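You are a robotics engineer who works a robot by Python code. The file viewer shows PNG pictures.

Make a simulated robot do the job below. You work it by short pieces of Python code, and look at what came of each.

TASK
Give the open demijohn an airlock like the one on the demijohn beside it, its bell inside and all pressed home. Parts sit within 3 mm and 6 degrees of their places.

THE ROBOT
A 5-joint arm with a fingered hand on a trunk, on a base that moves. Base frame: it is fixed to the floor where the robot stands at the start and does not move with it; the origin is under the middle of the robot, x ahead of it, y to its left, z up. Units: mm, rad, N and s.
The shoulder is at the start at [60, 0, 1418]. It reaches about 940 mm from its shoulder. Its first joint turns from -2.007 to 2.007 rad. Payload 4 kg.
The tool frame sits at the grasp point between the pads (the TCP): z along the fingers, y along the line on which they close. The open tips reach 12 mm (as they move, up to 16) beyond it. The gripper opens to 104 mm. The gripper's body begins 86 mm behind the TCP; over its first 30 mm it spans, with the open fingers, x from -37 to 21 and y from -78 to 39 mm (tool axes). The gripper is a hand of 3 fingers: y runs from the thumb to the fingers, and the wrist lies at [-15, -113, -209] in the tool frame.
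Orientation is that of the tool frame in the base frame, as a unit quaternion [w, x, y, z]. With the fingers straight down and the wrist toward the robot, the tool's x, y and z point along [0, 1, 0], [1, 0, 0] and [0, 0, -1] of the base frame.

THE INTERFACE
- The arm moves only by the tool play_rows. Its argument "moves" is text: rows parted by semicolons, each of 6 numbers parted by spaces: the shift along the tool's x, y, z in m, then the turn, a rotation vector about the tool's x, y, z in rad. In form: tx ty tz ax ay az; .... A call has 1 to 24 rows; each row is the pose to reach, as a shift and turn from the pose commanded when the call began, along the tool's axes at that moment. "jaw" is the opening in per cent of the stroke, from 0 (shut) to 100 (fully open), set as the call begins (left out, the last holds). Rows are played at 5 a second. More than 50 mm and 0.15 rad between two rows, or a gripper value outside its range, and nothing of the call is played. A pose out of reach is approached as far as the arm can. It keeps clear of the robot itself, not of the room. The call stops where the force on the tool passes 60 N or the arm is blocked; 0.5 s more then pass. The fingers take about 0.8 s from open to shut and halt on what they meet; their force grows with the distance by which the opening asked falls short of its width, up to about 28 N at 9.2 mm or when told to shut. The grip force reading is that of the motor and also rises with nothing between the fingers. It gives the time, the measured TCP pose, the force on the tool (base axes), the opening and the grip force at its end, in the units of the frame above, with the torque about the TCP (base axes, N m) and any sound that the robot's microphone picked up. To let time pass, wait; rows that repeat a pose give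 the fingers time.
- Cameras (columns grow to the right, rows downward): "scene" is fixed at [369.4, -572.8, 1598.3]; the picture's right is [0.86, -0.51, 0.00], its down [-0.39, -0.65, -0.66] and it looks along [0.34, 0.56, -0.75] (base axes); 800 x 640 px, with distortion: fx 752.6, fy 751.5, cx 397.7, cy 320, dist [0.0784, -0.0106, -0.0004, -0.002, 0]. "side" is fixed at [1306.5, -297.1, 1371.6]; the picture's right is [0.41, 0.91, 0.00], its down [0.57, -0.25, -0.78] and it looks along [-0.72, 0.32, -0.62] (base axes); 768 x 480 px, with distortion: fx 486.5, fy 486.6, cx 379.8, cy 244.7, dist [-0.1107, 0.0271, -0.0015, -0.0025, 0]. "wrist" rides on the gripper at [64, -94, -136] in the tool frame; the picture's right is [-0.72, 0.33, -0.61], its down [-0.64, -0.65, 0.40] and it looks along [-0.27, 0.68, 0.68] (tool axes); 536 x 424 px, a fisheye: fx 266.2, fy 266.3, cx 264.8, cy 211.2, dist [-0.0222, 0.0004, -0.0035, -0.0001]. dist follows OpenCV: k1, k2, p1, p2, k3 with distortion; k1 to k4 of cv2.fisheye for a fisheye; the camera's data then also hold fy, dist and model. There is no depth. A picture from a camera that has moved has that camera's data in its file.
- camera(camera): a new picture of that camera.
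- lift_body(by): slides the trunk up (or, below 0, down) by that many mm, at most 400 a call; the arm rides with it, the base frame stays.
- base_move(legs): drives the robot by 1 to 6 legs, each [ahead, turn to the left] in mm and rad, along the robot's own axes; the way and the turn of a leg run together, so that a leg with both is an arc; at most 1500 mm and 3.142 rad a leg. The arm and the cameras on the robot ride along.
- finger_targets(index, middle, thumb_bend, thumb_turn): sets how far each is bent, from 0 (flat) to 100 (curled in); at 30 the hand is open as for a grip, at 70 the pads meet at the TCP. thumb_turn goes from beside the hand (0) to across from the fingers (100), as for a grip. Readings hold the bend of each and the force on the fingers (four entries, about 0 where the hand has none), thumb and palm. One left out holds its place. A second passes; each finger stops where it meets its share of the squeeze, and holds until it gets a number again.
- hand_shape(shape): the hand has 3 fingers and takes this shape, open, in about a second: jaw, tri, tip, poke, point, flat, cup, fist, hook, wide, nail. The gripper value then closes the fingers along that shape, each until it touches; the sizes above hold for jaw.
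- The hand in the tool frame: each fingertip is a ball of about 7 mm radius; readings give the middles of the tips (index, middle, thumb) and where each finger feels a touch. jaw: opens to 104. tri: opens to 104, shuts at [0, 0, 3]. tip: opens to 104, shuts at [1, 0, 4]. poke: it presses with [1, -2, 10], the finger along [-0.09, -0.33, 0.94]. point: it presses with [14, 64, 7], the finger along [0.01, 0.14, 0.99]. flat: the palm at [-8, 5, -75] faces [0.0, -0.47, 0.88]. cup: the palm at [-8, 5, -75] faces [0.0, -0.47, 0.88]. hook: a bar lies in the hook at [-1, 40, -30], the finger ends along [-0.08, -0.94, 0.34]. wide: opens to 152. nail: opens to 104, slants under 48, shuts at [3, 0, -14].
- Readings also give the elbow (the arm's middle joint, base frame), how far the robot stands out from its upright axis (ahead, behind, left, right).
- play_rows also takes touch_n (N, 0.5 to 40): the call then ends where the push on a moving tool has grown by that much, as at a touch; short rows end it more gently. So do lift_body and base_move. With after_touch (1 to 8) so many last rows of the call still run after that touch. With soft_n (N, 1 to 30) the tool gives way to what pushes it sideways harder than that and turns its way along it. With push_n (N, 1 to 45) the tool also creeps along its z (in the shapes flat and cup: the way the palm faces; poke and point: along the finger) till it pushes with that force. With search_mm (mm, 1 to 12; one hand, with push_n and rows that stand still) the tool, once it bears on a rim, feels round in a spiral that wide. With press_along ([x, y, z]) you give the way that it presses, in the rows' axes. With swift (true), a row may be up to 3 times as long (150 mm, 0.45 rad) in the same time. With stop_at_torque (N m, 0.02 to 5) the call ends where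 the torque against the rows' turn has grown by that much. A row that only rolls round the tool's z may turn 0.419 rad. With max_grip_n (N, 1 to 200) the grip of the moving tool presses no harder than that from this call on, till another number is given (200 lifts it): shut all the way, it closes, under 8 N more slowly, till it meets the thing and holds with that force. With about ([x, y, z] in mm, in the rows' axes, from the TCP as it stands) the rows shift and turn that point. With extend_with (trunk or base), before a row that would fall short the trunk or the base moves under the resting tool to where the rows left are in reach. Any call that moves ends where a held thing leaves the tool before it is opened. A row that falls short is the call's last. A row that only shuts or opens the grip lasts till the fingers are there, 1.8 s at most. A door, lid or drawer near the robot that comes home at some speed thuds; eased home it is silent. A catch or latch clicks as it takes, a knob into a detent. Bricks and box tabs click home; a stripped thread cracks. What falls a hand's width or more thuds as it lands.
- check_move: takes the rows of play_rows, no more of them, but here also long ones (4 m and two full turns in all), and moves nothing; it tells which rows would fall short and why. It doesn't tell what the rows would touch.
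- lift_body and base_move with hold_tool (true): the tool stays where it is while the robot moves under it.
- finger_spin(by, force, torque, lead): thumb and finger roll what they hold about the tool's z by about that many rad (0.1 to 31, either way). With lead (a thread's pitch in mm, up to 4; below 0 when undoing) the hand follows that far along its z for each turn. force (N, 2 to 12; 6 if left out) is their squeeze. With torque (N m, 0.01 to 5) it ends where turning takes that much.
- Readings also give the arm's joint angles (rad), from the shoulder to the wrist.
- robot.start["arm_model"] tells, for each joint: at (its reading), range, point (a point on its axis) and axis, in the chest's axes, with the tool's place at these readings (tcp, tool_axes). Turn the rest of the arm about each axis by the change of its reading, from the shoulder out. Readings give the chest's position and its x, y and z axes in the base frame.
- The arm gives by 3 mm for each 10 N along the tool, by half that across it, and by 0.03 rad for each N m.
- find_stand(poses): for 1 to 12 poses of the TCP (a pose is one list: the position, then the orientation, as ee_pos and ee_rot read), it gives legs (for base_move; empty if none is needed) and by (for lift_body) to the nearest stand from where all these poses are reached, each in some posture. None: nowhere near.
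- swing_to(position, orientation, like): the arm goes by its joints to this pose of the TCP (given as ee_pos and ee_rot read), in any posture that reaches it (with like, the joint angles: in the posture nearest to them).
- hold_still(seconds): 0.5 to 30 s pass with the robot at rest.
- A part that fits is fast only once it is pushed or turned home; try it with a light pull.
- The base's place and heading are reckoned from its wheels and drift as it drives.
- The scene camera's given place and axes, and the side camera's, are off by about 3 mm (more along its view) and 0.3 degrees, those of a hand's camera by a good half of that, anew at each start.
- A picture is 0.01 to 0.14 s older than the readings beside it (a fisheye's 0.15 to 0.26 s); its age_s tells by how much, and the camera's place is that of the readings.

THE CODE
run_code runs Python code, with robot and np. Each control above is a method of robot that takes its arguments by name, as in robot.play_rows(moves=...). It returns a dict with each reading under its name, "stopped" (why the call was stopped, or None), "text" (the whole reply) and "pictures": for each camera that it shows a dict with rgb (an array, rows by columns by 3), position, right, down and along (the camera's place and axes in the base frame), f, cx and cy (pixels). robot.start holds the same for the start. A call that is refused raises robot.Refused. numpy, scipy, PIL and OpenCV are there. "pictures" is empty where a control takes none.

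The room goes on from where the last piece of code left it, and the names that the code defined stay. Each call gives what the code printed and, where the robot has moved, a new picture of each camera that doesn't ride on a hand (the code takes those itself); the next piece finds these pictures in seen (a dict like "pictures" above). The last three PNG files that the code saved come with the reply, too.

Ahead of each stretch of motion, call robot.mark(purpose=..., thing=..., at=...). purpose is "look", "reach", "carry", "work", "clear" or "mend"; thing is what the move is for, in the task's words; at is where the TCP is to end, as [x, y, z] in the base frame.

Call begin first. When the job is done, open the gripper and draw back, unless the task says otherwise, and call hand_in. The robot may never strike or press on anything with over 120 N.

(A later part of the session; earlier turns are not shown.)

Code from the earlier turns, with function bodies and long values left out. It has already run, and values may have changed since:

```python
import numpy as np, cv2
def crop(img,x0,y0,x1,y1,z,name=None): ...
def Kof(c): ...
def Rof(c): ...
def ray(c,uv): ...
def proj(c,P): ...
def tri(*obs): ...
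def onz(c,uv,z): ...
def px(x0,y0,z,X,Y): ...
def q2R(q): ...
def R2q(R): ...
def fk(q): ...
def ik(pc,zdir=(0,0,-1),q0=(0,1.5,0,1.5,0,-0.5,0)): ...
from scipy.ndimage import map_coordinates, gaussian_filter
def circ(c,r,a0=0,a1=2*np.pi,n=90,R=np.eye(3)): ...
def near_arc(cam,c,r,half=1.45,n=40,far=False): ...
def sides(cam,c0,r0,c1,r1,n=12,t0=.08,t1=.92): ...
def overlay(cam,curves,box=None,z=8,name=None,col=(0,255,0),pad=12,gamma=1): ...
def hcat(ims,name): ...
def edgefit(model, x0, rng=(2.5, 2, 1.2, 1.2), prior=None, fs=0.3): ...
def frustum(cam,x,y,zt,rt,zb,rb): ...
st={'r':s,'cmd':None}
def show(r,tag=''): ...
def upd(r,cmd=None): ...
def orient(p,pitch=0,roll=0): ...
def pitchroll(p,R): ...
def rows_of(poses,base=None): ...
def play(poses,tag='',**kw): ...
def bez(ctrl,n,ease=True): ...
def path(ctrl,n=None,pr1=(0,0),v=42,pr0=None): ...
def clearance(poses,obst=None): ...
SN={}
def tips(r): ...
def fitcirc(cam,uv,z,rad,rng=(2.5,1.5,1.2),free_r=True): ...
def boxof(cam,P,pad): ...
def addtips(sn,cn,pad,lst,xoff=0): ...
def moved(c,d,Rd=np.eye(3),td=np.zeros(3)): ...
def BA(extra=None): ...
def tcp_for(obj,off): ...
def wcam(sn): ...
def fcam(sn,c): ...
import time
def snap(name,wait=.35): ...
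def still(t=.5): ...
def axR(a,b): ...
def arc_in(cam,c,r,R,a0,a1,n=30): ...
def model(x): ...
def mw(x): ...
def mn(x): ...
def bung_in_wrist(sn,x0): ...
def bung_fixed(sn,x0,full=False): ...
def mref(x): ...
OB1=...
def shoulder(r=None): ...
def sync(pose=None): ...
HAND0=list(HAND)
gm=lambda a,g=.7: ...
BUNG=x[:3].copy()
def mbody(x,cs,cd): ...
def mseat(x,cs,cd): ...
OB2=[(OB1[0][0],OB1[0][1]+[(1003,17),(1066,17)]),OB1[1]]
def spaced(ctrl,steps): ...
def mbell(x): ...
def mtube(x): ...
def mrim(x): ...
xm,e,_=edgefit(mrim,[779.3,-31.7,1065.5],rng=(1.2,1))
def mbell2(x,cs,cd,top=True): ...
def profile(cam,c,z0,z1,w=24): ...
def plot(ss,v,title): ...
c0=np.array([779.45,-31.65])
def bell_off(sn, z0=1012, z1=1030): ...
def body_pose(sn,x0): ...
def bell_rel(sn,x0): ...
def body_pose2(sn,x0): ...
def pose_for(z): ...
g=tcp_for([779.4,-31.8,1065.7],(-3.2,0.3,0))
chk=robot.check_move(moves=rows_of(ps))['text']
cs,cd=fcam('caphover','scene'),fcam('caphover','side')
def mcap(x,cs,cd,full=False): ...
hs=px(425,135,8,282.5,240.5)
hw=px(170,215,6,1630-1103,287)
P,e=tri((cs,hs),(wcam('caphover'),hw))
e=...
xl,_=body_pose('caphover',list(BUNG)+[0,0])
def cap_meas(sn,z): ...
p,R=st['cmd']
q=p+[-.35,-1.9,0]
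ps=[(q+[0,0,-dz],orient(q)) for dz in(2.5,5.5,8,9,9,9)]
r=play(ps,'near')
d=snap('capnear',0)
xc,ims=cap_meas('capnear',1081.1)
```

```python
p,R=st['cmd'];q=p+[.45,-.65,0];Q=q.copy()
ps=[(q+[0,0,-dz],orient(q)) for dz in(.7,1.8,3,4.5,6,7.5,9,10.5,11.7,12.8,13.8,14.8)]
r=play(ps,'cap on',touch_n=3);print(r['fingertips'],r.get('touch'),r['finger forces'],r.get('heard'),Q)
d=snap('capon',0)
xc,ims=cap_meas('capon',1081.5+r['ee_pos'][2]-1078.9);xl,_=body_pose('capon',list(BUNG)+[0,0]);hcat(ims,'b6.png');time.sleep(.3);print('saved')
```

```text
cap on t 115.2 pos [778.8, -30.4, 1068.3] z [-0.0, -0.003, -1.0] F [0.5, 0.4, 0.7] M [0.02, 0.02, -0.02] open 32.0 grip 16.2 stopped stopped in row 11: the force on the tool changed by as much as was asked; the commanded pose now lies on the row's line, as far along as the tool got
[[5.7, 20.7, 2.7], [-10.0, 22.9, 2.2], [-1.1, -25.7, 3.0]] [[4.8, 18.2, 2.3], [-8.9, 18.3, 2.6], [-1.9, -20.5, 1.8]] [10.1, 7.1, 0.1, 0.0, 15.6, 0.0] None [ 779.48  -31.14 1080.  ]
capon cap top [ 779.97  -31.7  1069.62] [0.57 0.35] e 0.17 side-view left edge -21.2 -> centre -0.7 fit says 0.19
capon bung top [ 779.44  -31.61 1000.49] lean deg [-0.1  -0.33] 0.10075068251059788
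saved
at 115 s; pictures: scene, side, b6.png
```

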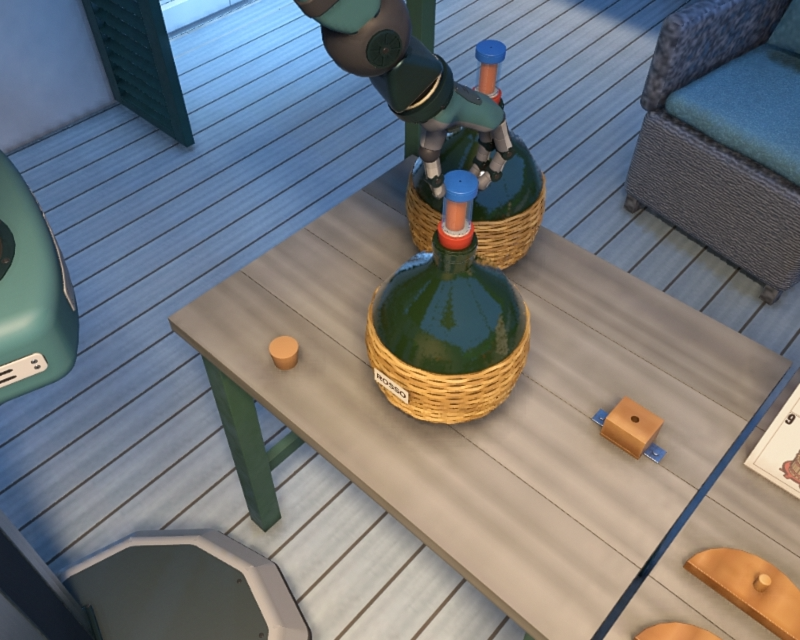

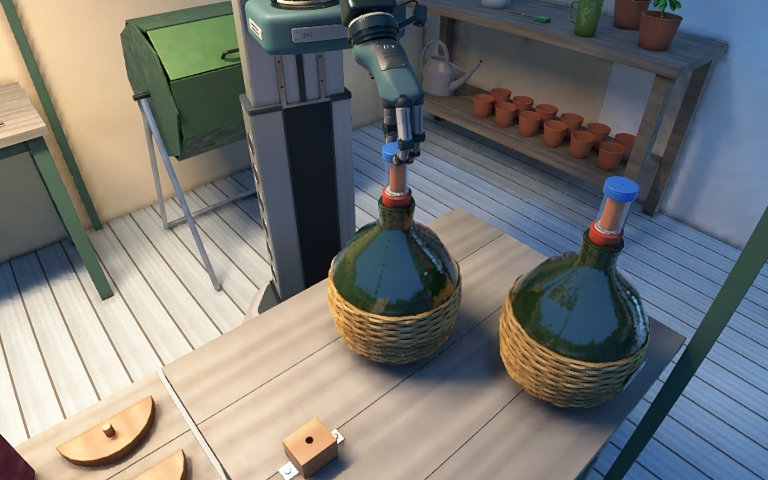

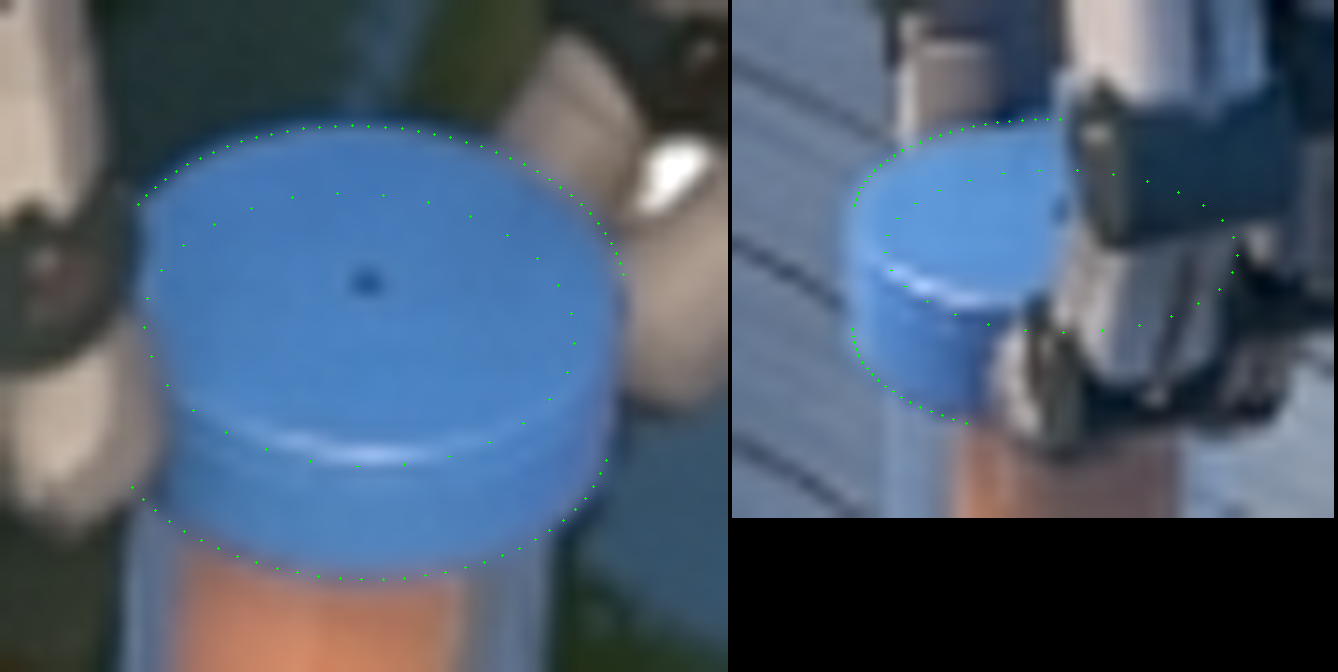

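```python
st['cmd']=(np.r_[Q[:2],1068.3],orient(Q));sync();p,R=st['cmd'];P0=p.copy()
robot.mark(purpose='work',thing='press the cap home',at=(p-[0,0,1.3]).tolist())
ps=[(P0+[-.09*dz,0,-dz],R) for dz in(1.2,2.4,3.6,4.8,5.8,5.8,5.8)]
r=play(ps,'press cap');print(r['fingertips'],r.get('touch'),r['finger forces'],r.get('mean force'),r.get('heard'))
d=snap('cappress',0)
xc,ims=cap_meas('cappress',1068.6);xl,_=body_pose('cappress',list(BUNG)+[0,0]);hcat(ims,'b7.png');time.sleep(.3);print('saved')
```

```text
sync [-0.92  2.14 -1.  ]
press cap t 116.7 pos [780.0, -29.8, 1064.7] z [0.005, -0.006, -1.0] F [1.7, 2.3, 8.8] M [0.0, 0.01, 0.04] open 31.9 grip 20.3 stopped None
[[5.0, 22.9, 4.1], [-11.4, 22.1, 3.6], [0.5, -25.3, 3.1]] [[4.1, 17.9, 3.1], [-10.5, 18.5, 2.5], [-1.4, -20.6, 3.3]] [14.0, 8.2, 0.0, 0.0, 20.1, 0.1] [0.21, 1.84, 9.9] snap, pop
cappress cap top [ 779.86  -31.74 1068.33] [1.09 0.52] e 0.11 side-view left edge -21.2 -> centre -0.7 fit says 0.1
cappress bung top [ 779.32  -31.76 1000.46] lean deg [-0.03 -0.87] 0.12095968747844221
saved
at 117 s; pictures: scene, side, b7.png
```

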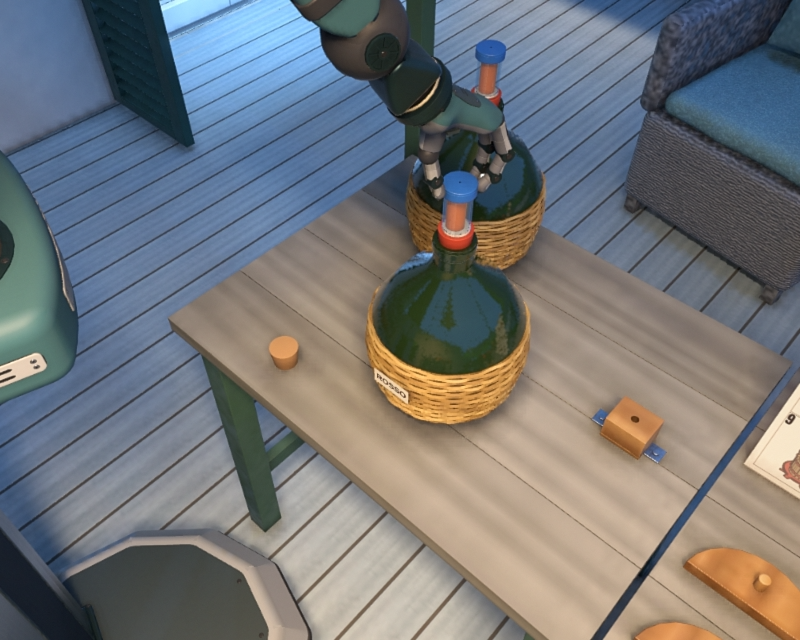

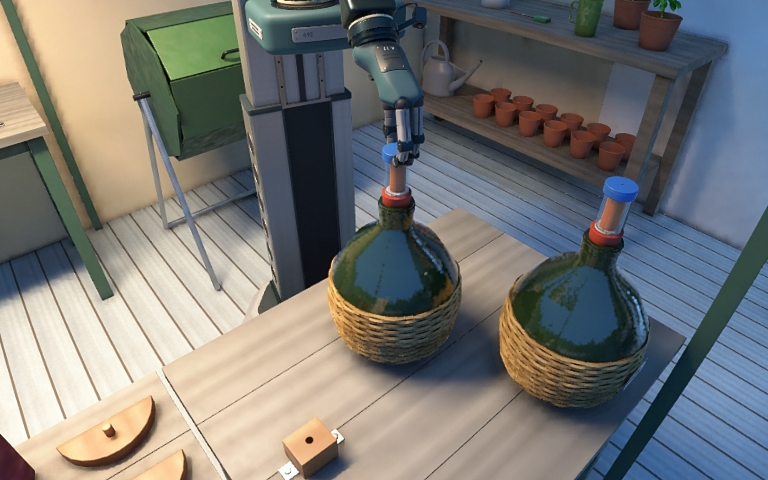

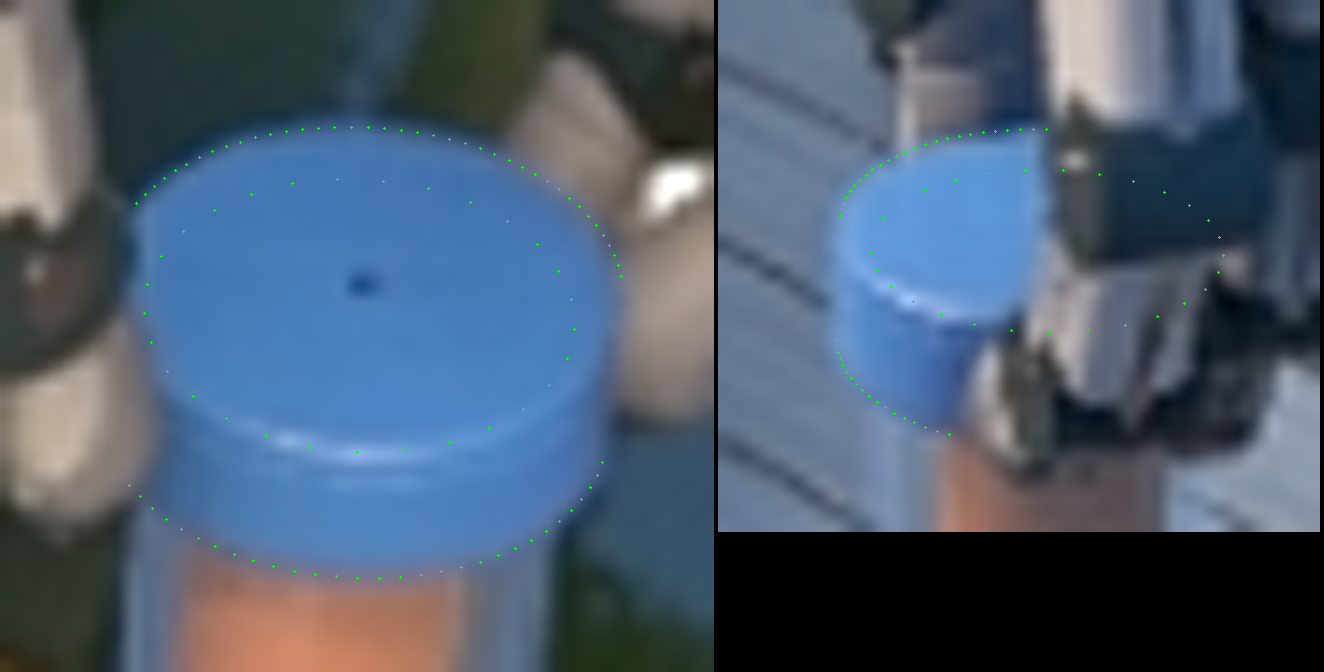

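```python
robot.mark(purpose='mend',thing='find which fit has popped, by a light lift at the cap',at=(P0+[0,.6,3.5]).tolist())
ps=[(P0+[dx,dy,dz],R) for dx,dy,dz in((-.4,.3,-4.5),(-.25,.5,-3),(-.1,.6,-1.5),(0,.6,0),(0,.6,1.2),(0,.6,2.4),(0,.6,3.4),(0,.6,3.4),(0,.6,3.4))]
r=play(ps,'try');print(r['fingertips'],r['finger forces'],r.get('mean force'),r.get('heard'))
d=snap('try',0)
xc,ims=cap_meas('try',1068.3+r['ee_pos'][2]-1065.5)
hcat([crop(gm(SN[n]['scene']['rgb'],.8),430,160,490,260,8) for n in('capon','try')]+[crop(gm(SN[n]['side']['rgb'],.7),375,135,422,215,10) for n in('capon','try')],'b8.png')
for z in(1000.4,1003):body_pose('try',[779.45,-31.57,z,0,0])
time.sleep(.3);print('saved')
```

```text
try t 118.6 pos [779.8, -28.5, 1071.2] z [0.001, -0.001, -1.0] F [-0.2, 0.4, -0.9] M [0.0, 0.01, 0.03] open 31.5 grip 14.2 stopped None
[[6.3, 21.3, 3.5], [-9.8, 22.0, 3.6], [-0.7, -25.9, 2.7]] [8.7, 5.7, 0.0, 0.0, 13.0, 0.1] [-0.16, -0.05, -1.35] None
try cap top [ 780.29  -30.54 1073.56] [0.29 1.07] e 0.19 side-view left edge -19.8 -> centre 0.7 fit says 1.37
try bung top [780.22 -30.58 997.15] lean deg [-0.13 -0.56] 0.09709712797113976
try bung top [ 780.48  -30.61 1005.77] lean deg [-0.59 -0.8 ] 0.10889138601268256
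saved
at 119 s; pictures: scene, side, b8.png
```

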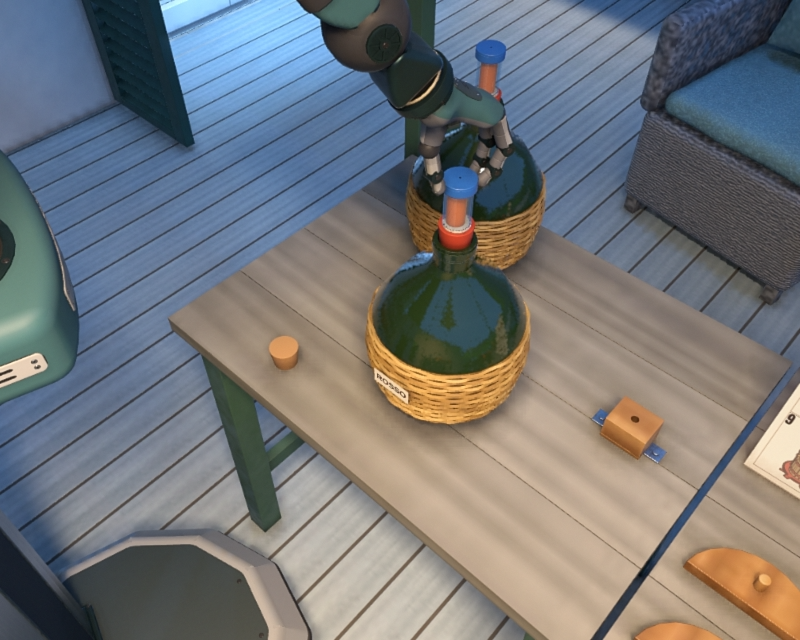

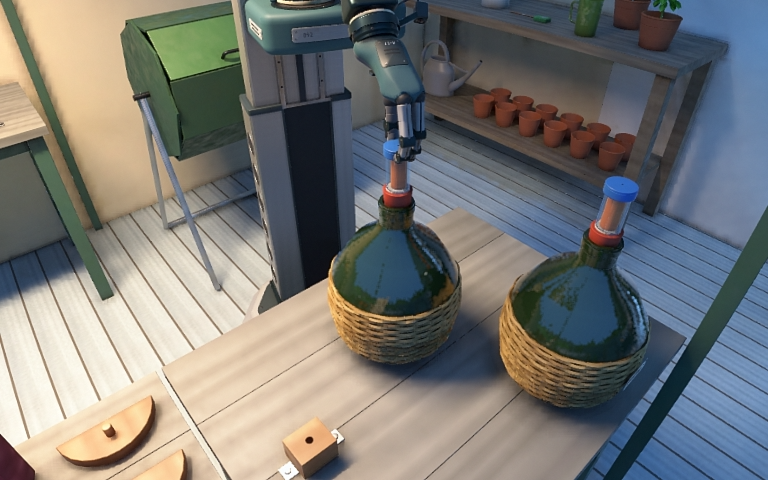

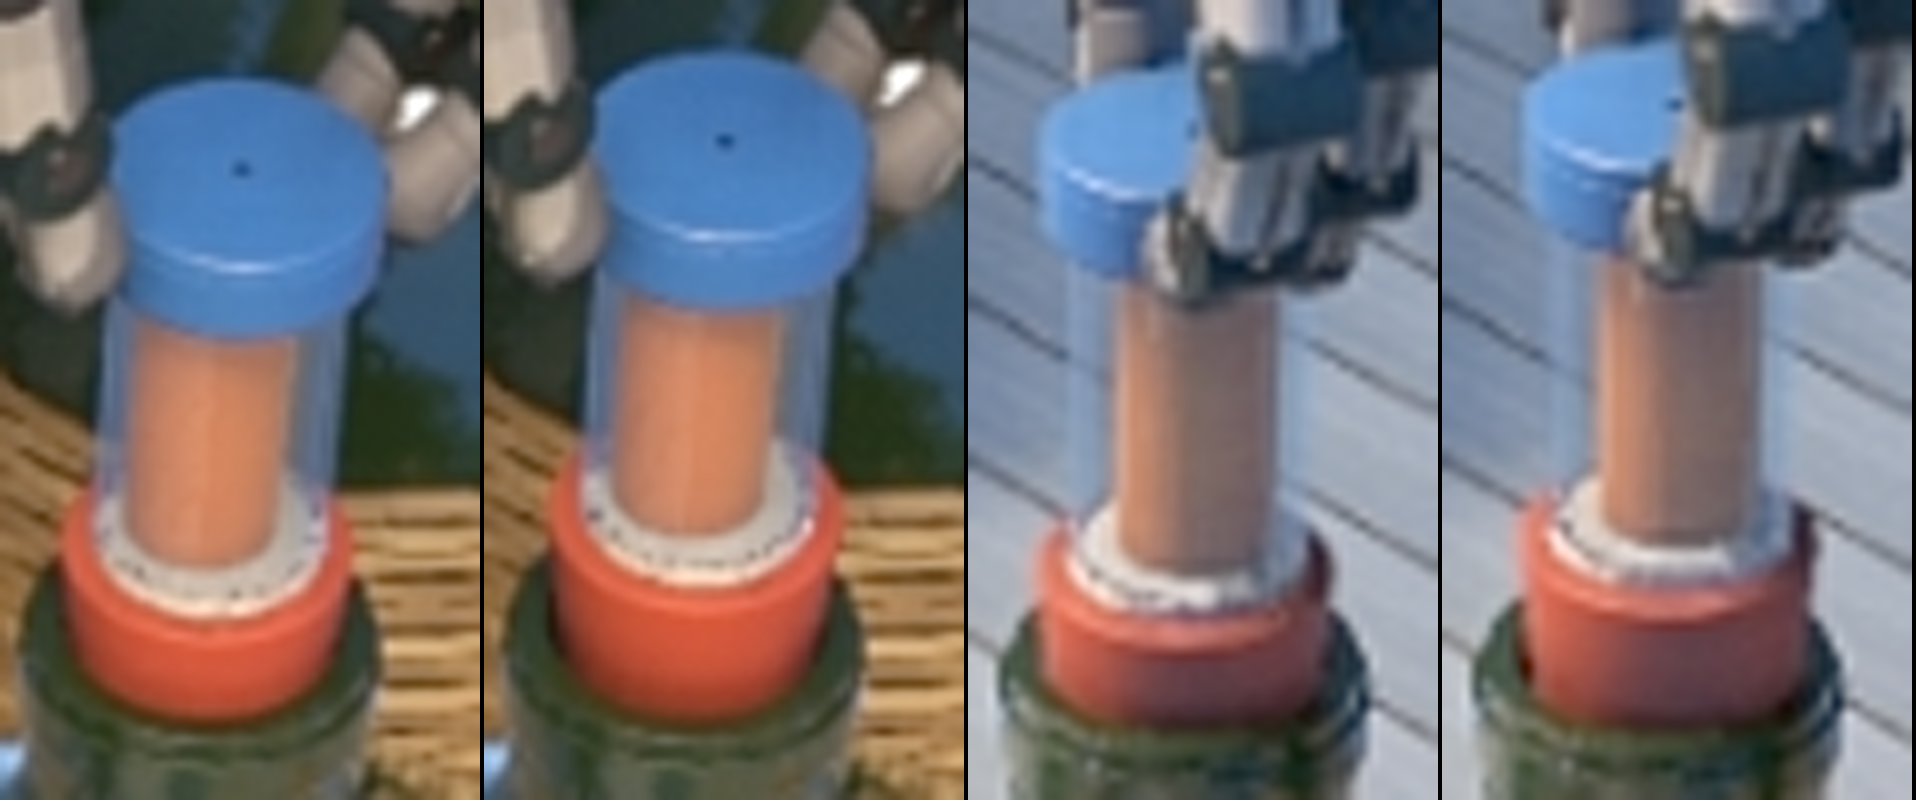

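```python
ims=[]
for sn,c in(('gripbell','side'),('gripbung','side'),('rim','scene'),('bellhover','scene')):
    r_=SN[sn]['r'];p_=np.array(r_['ee_pos']);R_=q2R(r_['ee_rot'])
    cv=[circ(p_+R_@[-2,-.7,z],rad,n=50,R=R_) for z,rad in((-57.5,21),(-44.5,21),(10.5,21.7))]
    ims.append(overlay(fcam(sn,c),cv,z=7 if c=='side' else 5,pad=24,gamma=.65))
hcat(ims,'b9.png');print('saved')
```

```text
saved
at 119 s; pictures: b9.png
```

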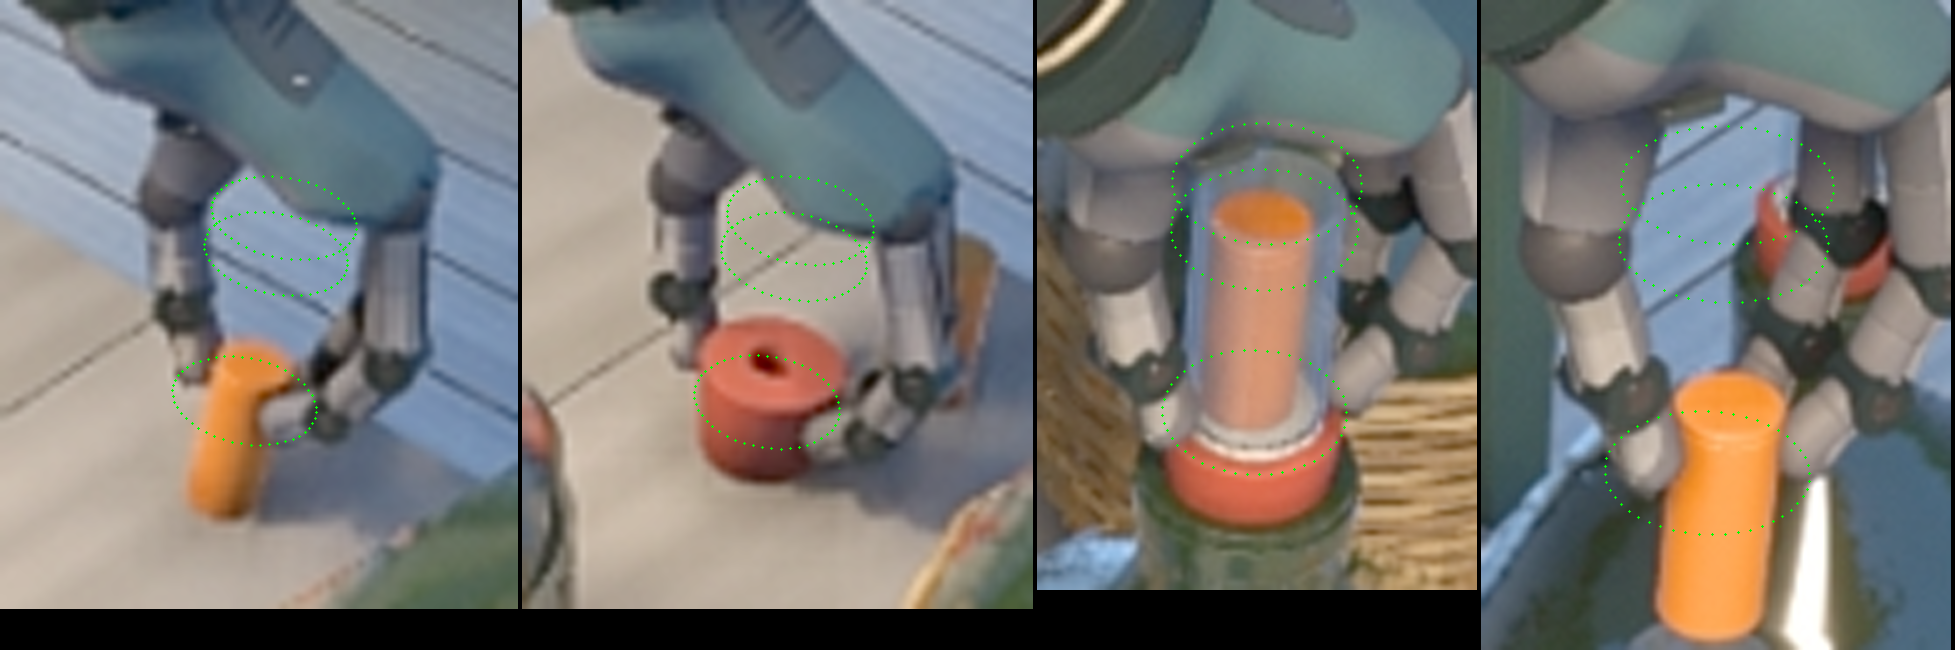

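```python
p,R=st['cmd'];sft=np.array([-.9,-.9,0])
robot.mark(purpose='mend',thing='seat the bung in the neck again',at=(p+sft+[0,0,-4]).tolist())
ps=[(p+sft*k+[0,0,dz],R) for k,dz in((.2,2.5),(.5,7),(.8,12),(1,15.5),(1,16),(1,13),(1,8.5),(1,4),(1,.5),(1,-2),(1,-3.5),(1,-4.2),(1,-4.2))]
r=play(ps,'reseat');print(r['fingertips'],r['finger forces'],r.get('heard'))
d=snap('reseat2',0)
xl,_=body_pose('reseat2',[779.45,-31.57,1001.7,0,0])
assert abs(xl[2]-1001.3)<1.5
r=play([ps[-1]],'open',jaw=62);print(r['fingertips'],r.get('heard'))
d=snap('open2',0)
xl,ims=body_pose('open2',[779.45,-31.57,1001.7,0,0]);bell_off('open2',1012,1030);bell_off('open2',1022,1036)
hcat(ims,'c1.png');time.sleep(.3);print('saved')
```

```text
reseat t 121.4 pos [778.7, -28.5, 1068.1] z [0.003, -0.003, -1.0] F [0.4, -0.4, 0.1] M [0.01, 0.03, -0.01] open 31.2 grip 19.6 stopped None
[[5.7, 21.5, 3.6], [-10.9, 22.4, 2.4], [0.8, -24.8, 2.4]] [13.1, 8.1, 0.0, 0.1, 19.5, 0.0] None
reseat2 bung top [ 779.17  -31.3  1002.33] lean deg [-0.28 -0.69] 0.14205753360446527
open t 122.7 pos [778.9, -28.5, 1068.1] z [0.001, -0.001, -1.0] F [-0.1, -1.0, -0.1] M [0.02, 0.0, -0.01] open 64.5 grip 0.0 stopped None
[[6.0, 38.6, 4.8], [-11.1, 39.5, 3.9], [-0.2, -40.6, 3.3]] None
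open2 bung top [ 779.48  -31.2  1001.67] lean deg [-0.65 -0.65] 0.10473353648967063
open2 z 1012 1030 views [-1.8  1.2] offset [-0.91  1.79] = 2.01
open2 z 1022 1036 views [-1.8  1.2] offset [-0.91  1.79] = 2.01
saved
at 123 s; pictures: scene, side, c1.png
```

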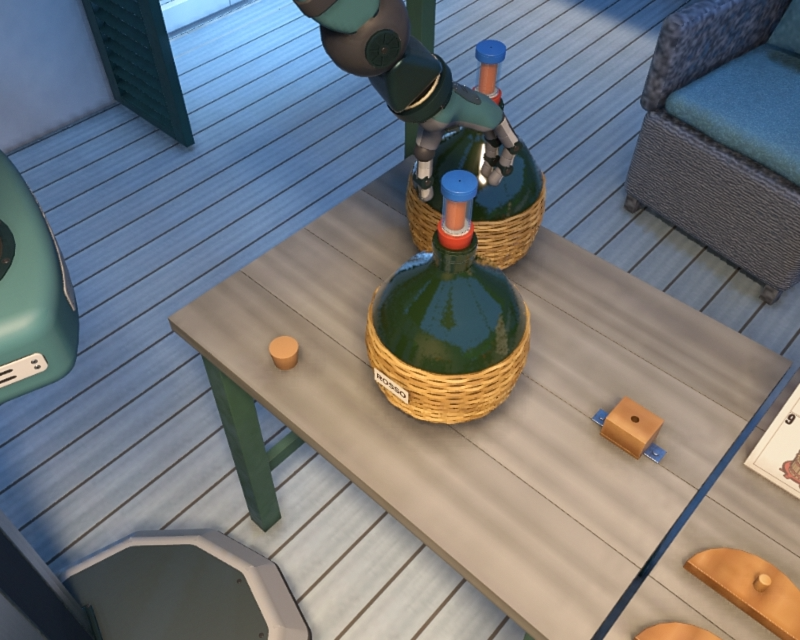

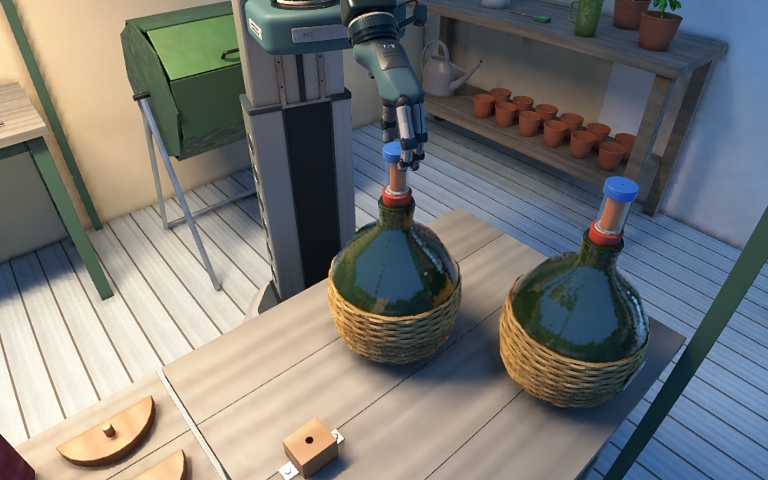

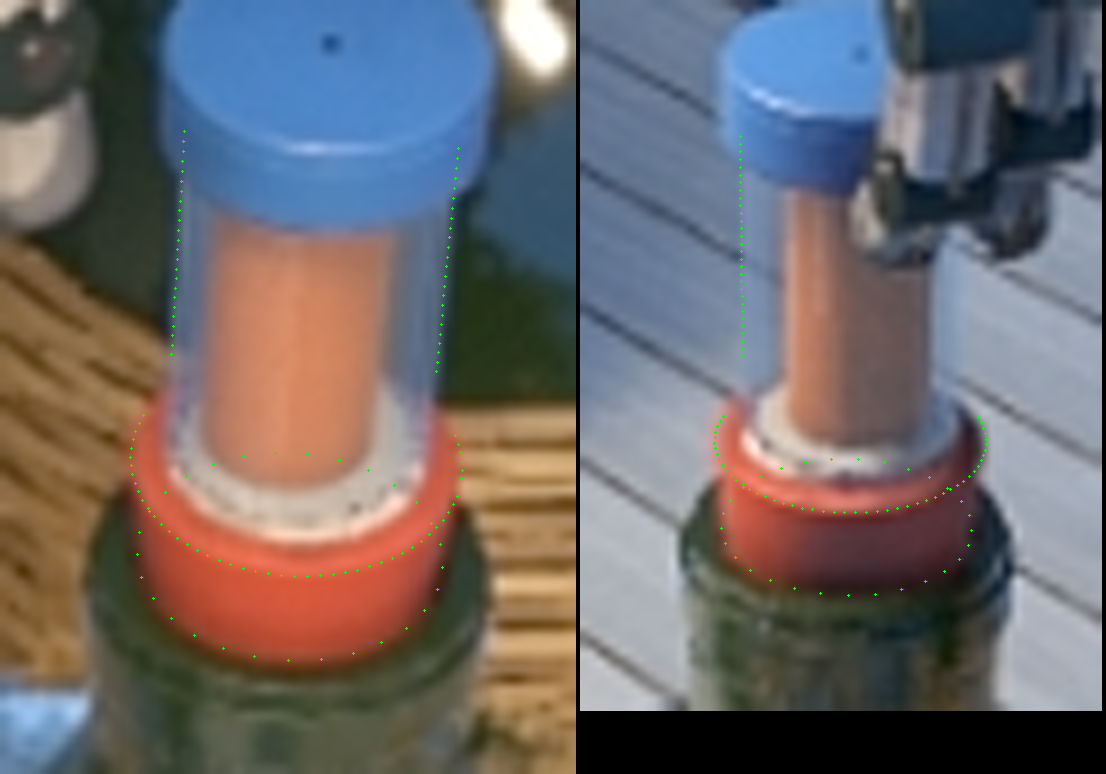

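```python
sync();T0=np.array([779.6,-29.7]);G=np.r_[T0,1016.5]
robot.mark(purpose='mend',thing='press the bung home by its rim',at=[779.6,-29.7,1011])
ps=path([G],n=6,pr0=(0,0))
r=play(ps,'down');print(r['fingertips'],r.get('touch'),r['finger forces'],r.get('heard'))
r=play([ps[-1]]*10,'close',jaw=0,max_grip_n=6);print(r['fingertips'],r.get('touch'),r['finger forces'],r.get('mean force'),r.get('heard'))
d=snap('close2',0)
def lean_cap(sn,zb):
    cs,cd=fcam(sn,'scene'),fcam(sn,'side')
    def m(x):
        R=axR(x[3],x[4]);b=x[:3];a=R[:,2]
        return [(cs,arc_in(cs,b,21.7,R,-.6,1.6,40)),(cd,arc_in(cd,b,21.7,R,-2.0,-.5,30)),(cs,arc_in(cs,b+54.9*a,20.7,R,-1.2,1.3)),(cd,arc_in(cd,b+54.9*a,20.7,R,-1.55,-.4,20)),(cd,sides(cd,b+10*a,17.1,b+46*a,17.1,n=30)[1])]
    x,e,_=edgefit(m,[779.45,-31.57,zb,0,0],rng=(2,1.5,1.2,1.0));print(sn,'bung top',x[:3],'lean',np.degrees(x[3:]),round(e,2))
    return x,[overlay(cam,[k for c,k in m(x) if c is cam],z=8,pad=22,gamma=.7) for cam in(cs,cd)]
lean_cap('open2',1001.7)
xl,ims=lean_cap('close2',1001.7);hcat(ims+[crop(gm(d['wrist']['rgb'],.6),200,170,380,330,5)],'c2.png');time.sleep(.3);print('saved')
```

```text
sync [ 0.06 -0.13  0.83]
down t 124.3 pos [778.7, -31.0, 1017.2] z [0.003, -0.003, -1.0] F [0.2, -0.7, 0.7] M [-0.04, -0.01, 0.03] open 64.9 grip 0.0 stopped None
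[[6.0, 38.6, 4.8], [-11.1, 39.5, 3.9], [-0.2, -40.6, 3.3]] None [0.1, 0.1, 0.1, 0.0, 0.0, 0.1] None
close t 127.6 pos [778.9, -30.9, 1017.4] z [0.003, -0.003, -1.0] F [0.8, 0.8, -0.9] M [0.0, -0.04, 0.0] open 26.2 grip 6.1 stopped None
[[6.2, 18.3, 4.5], [-10.2, 17.2, 3.9], [0.3, -24.1, 3.1]] [[4.0, 13.4, 3.8], [-7.7, 13.9, 3.9], [-0.6, -17.4, 3.0]] [4.4, 2.4, 0.0, 0.0, 6.4, 0.1] [0.05, 0.03, -0.01] None
open2 bung top [ 779.13  -31.58 1001.86] lean [0.48 0.39] 0.19
close2 bung top [ 779.06  -31.47 1001.42] lean [0.59 0.46] 0.17
saved
at 128 s; pictures: scene, side, c2.png
```

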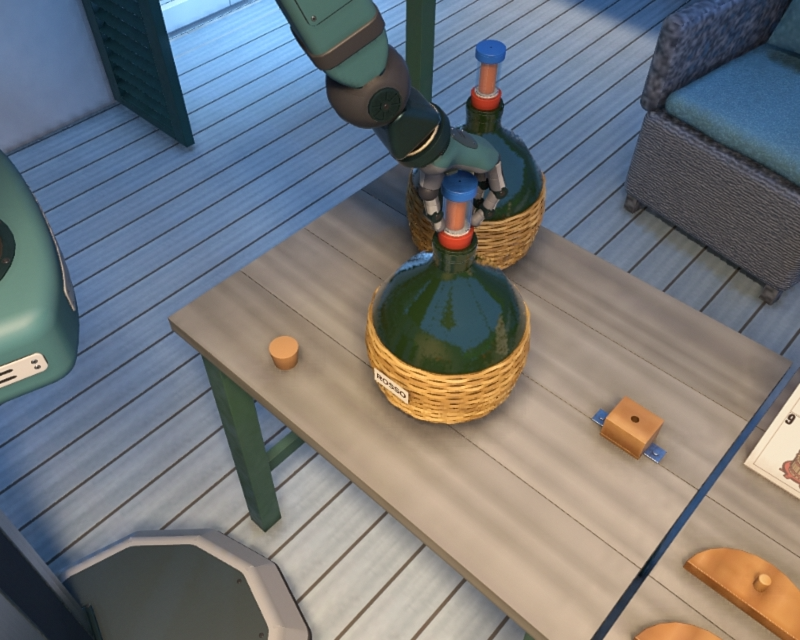

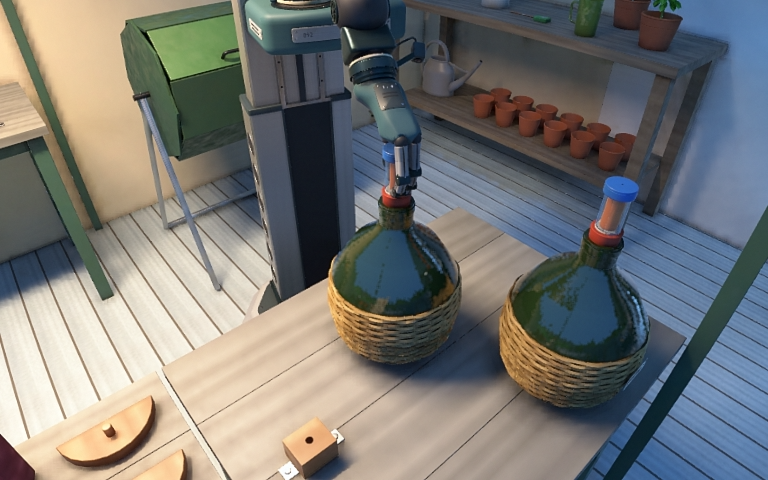

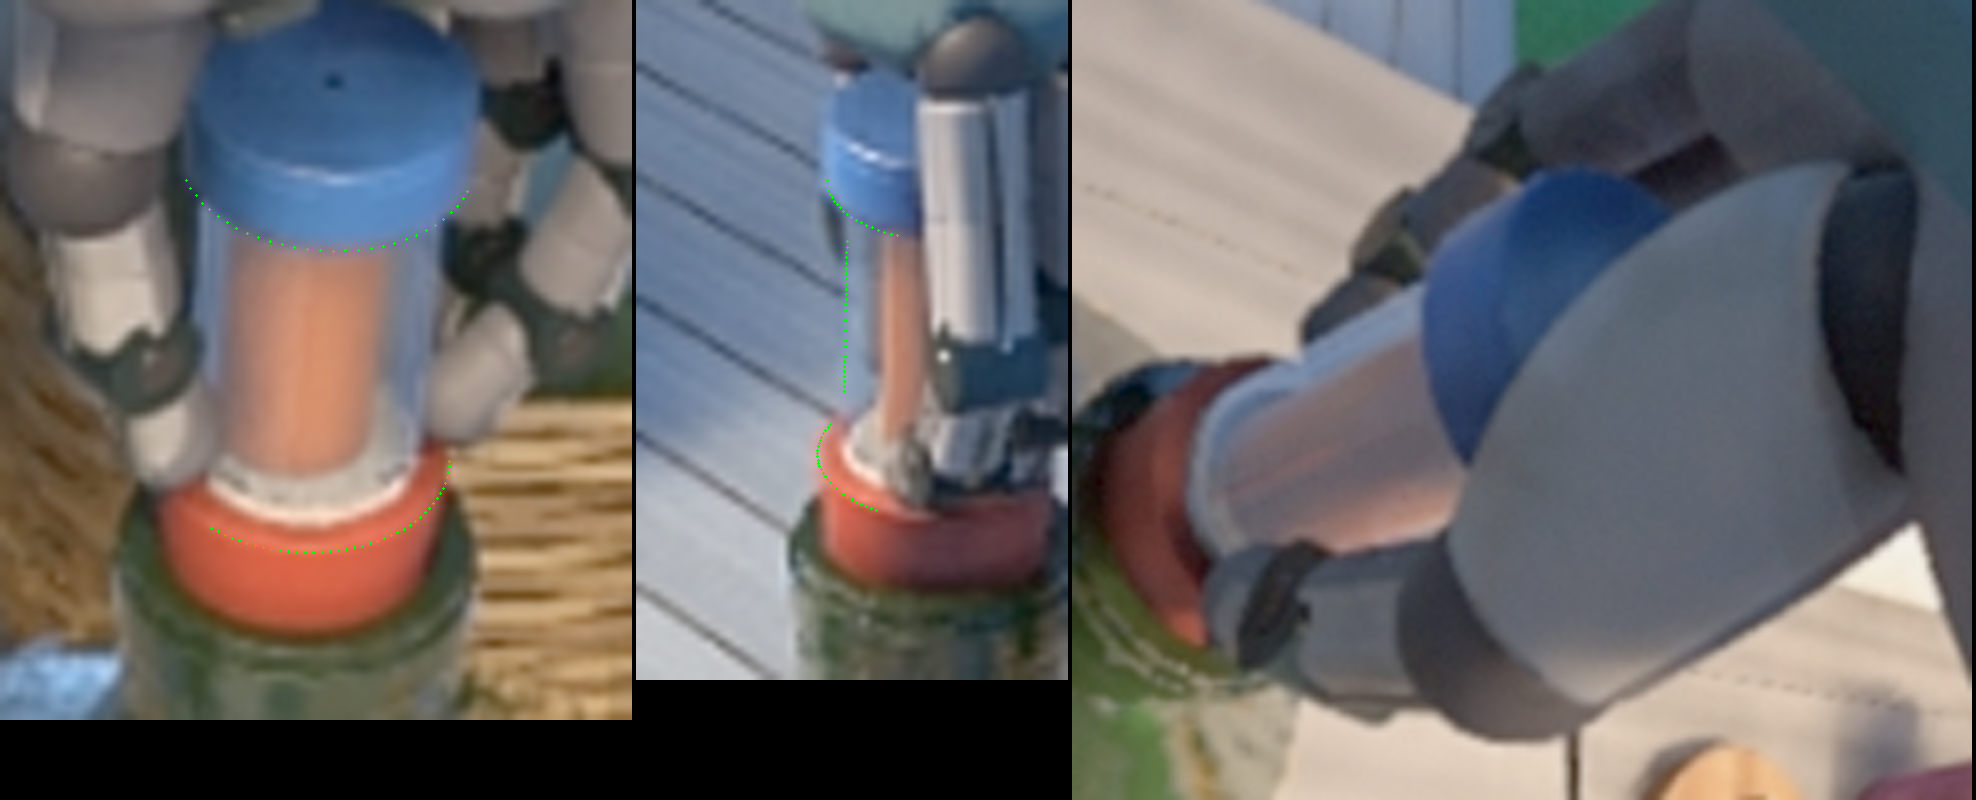

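```python
R=orient(G)
ps=[(np.r_[T0+[-.03*(1016.5-z),0],z],R) for z in(1015,1013,1011,1009,1007,1005,1003,1001,999,999,999)]
r=play(ps,'press rim');print(r['fingertips'],r.get('touch'),r['finger forces'],r.get('mean force'),r.get('heard'))
d=snap('rim2',0)
xl,ims=lean_cap('rim2',1000.4);hcat(ims,'c3.png');time.sleep(.3);print('saved')
```

```text
press rim t 129.9 pos [780.7, -30.6, 1010.7] z [0.017, -0.004, -1.0] F [0.1, -0.3, 25.7] M [-0.06, -0.06, 0.01] open 28.7 grip 5.7 stopped None
[[5.9, 16.9, 3.2], [-11.5, 17.1, 1.8], [0.8, -25.9, 3.3]] [[5.5, 15.5, 6.6], [-7.7, 13.8, 7.7], [-1.1, -21.1, 3.8]] [7.1, 12.0, 0.1, 0.0, 11.8, 0.0] [0.81, -0.04, 26.32] snap
rim2 bung top [ 782.97  -32.87 1001.72] lean [-2.97  0.91] 0.15
saved
at 130 s; pictures: scene, side, c3.png
```

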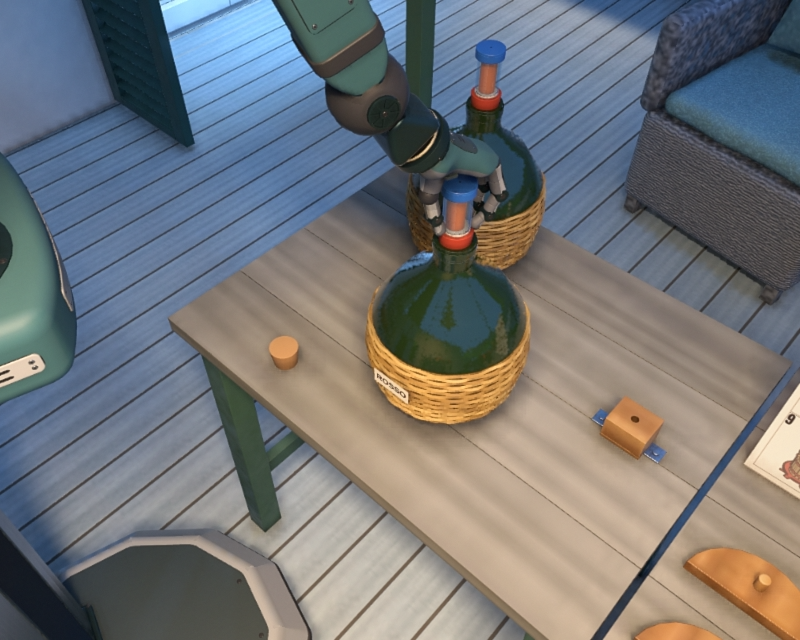

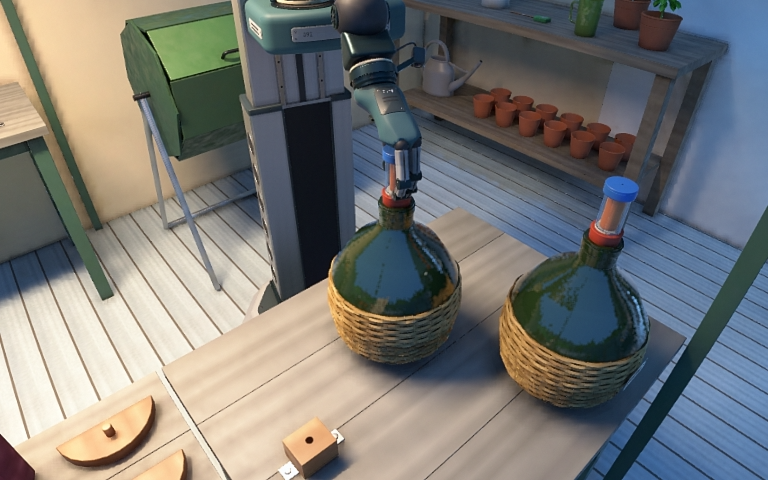

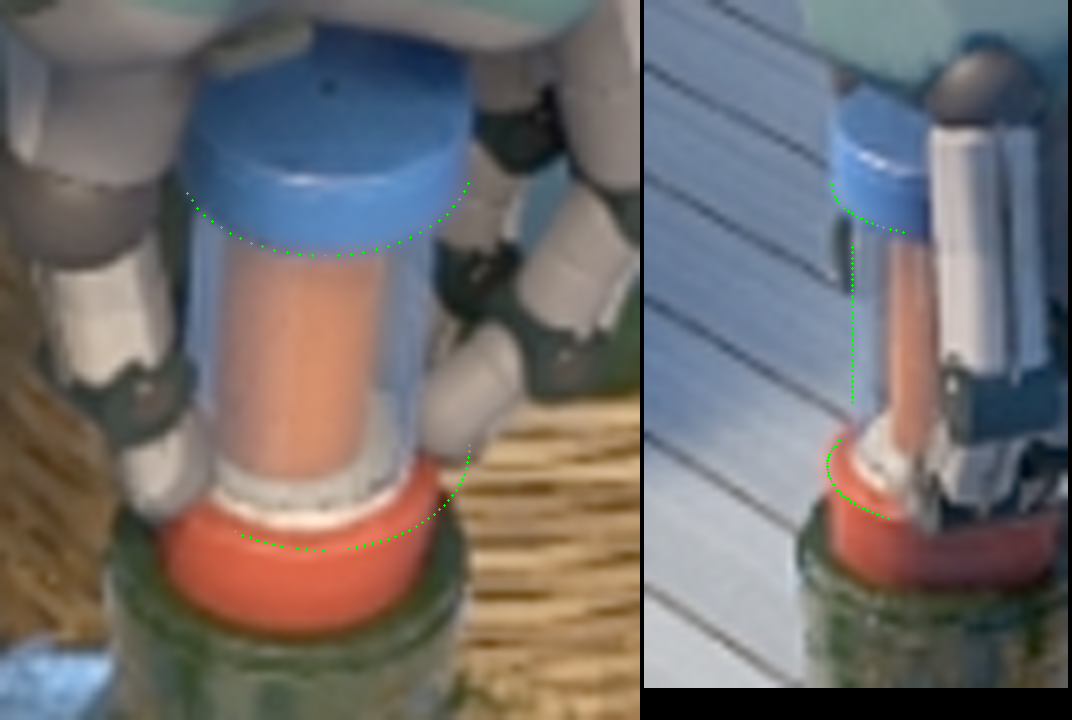

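```python
robot.mark(purpose='clear',thing='finished airlock',at=[640,-25,1130])
ps=[(np.r_[T0+[dx,0],z],R) for z,dx in((1002,-.35),(1005.5,-.1),(1008.5,.15),(1010.3,.3))]
r=play(ps,'unload');print(r.get('heard'))
r=play([ps[-1]],'open',jaw=80);print(r['fingertips'],r.get('heard'))
assert r['opening']>72
p,R=st['cmd']
ps=[(p+[0,0,dz],R) for dz in(8,24,48,74)]+spaced([p+[0,0,74],p+[0,0,125],(720,-27,1135),(640,-25,1130)],[22,26,30,30,26,20,12,6])
HAND=HAND0[:-1];OB3=[(OB1[0][0],OB1[0][1]+[(1003,21),(1069,21)]),OB1[1]]
print(clearance(ps[3:],OB3));chk=robot.check_move(moves=rows_of(ps))['text'];print(chk)
assert chk.startswith('every row') and clearance(ps[3:],OB3)[0]>12
r=play(ps+[ps[-1]],'back');print(r.get('heard'))
d=snap('end',0)
```

```text
unload t 130.9 pos [782.1, -31.5, 1012.1] z [0.004, -0.004, -1.0] F [-0.2, 0.5, 3.8] M [-0.02, -0.04, -0.01] open 27.4 grip 5.5 stopped None
None
open t 132.2 pos [780.2, -29.7, 1010.0] z [0.003, -0.006, -1.0] F [-0.3, 0.6, 0.2] M [-0.03, -0.01, -0.01] open 84.3 grip 0.2 stopped None
[[5.7, 47.9, 3.8], [-11.3, 50.1, 3.5], [0.2, -49.4, 2.8]] None
scale 0.9625944665239806
(28.2, 0, (0, 60, 0))
would fall short: row 11, 12 (row 11: joint 3 at its end (1 is at the shoulder); short by 4.0 mm and 0.0 rad; the last pose is in reach with the trunk moved by -50.0 mm; with extend_with the robot looks for a place from which the rows are in reach)
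fingertips at the last pose, as now bent (base frame): [[689.0, -24.0, 1125.0], [689.0, -42.0, 1125.0], [592.0, -20.0, 1126.0]]
Traceback (most recent call last):
  File "code79", line 11, in <module>
    assert chk.startswith('every row') and clearance(ps[3:],OB3)[0]>12
           ^^^^^^^^^^^^^^^^^^^^^^^^^^^^^^^^^^^^^^^^^^^^^^^^^^^^^^^^^^^
AssertionError
at 132 s; pictures: scene, side
```

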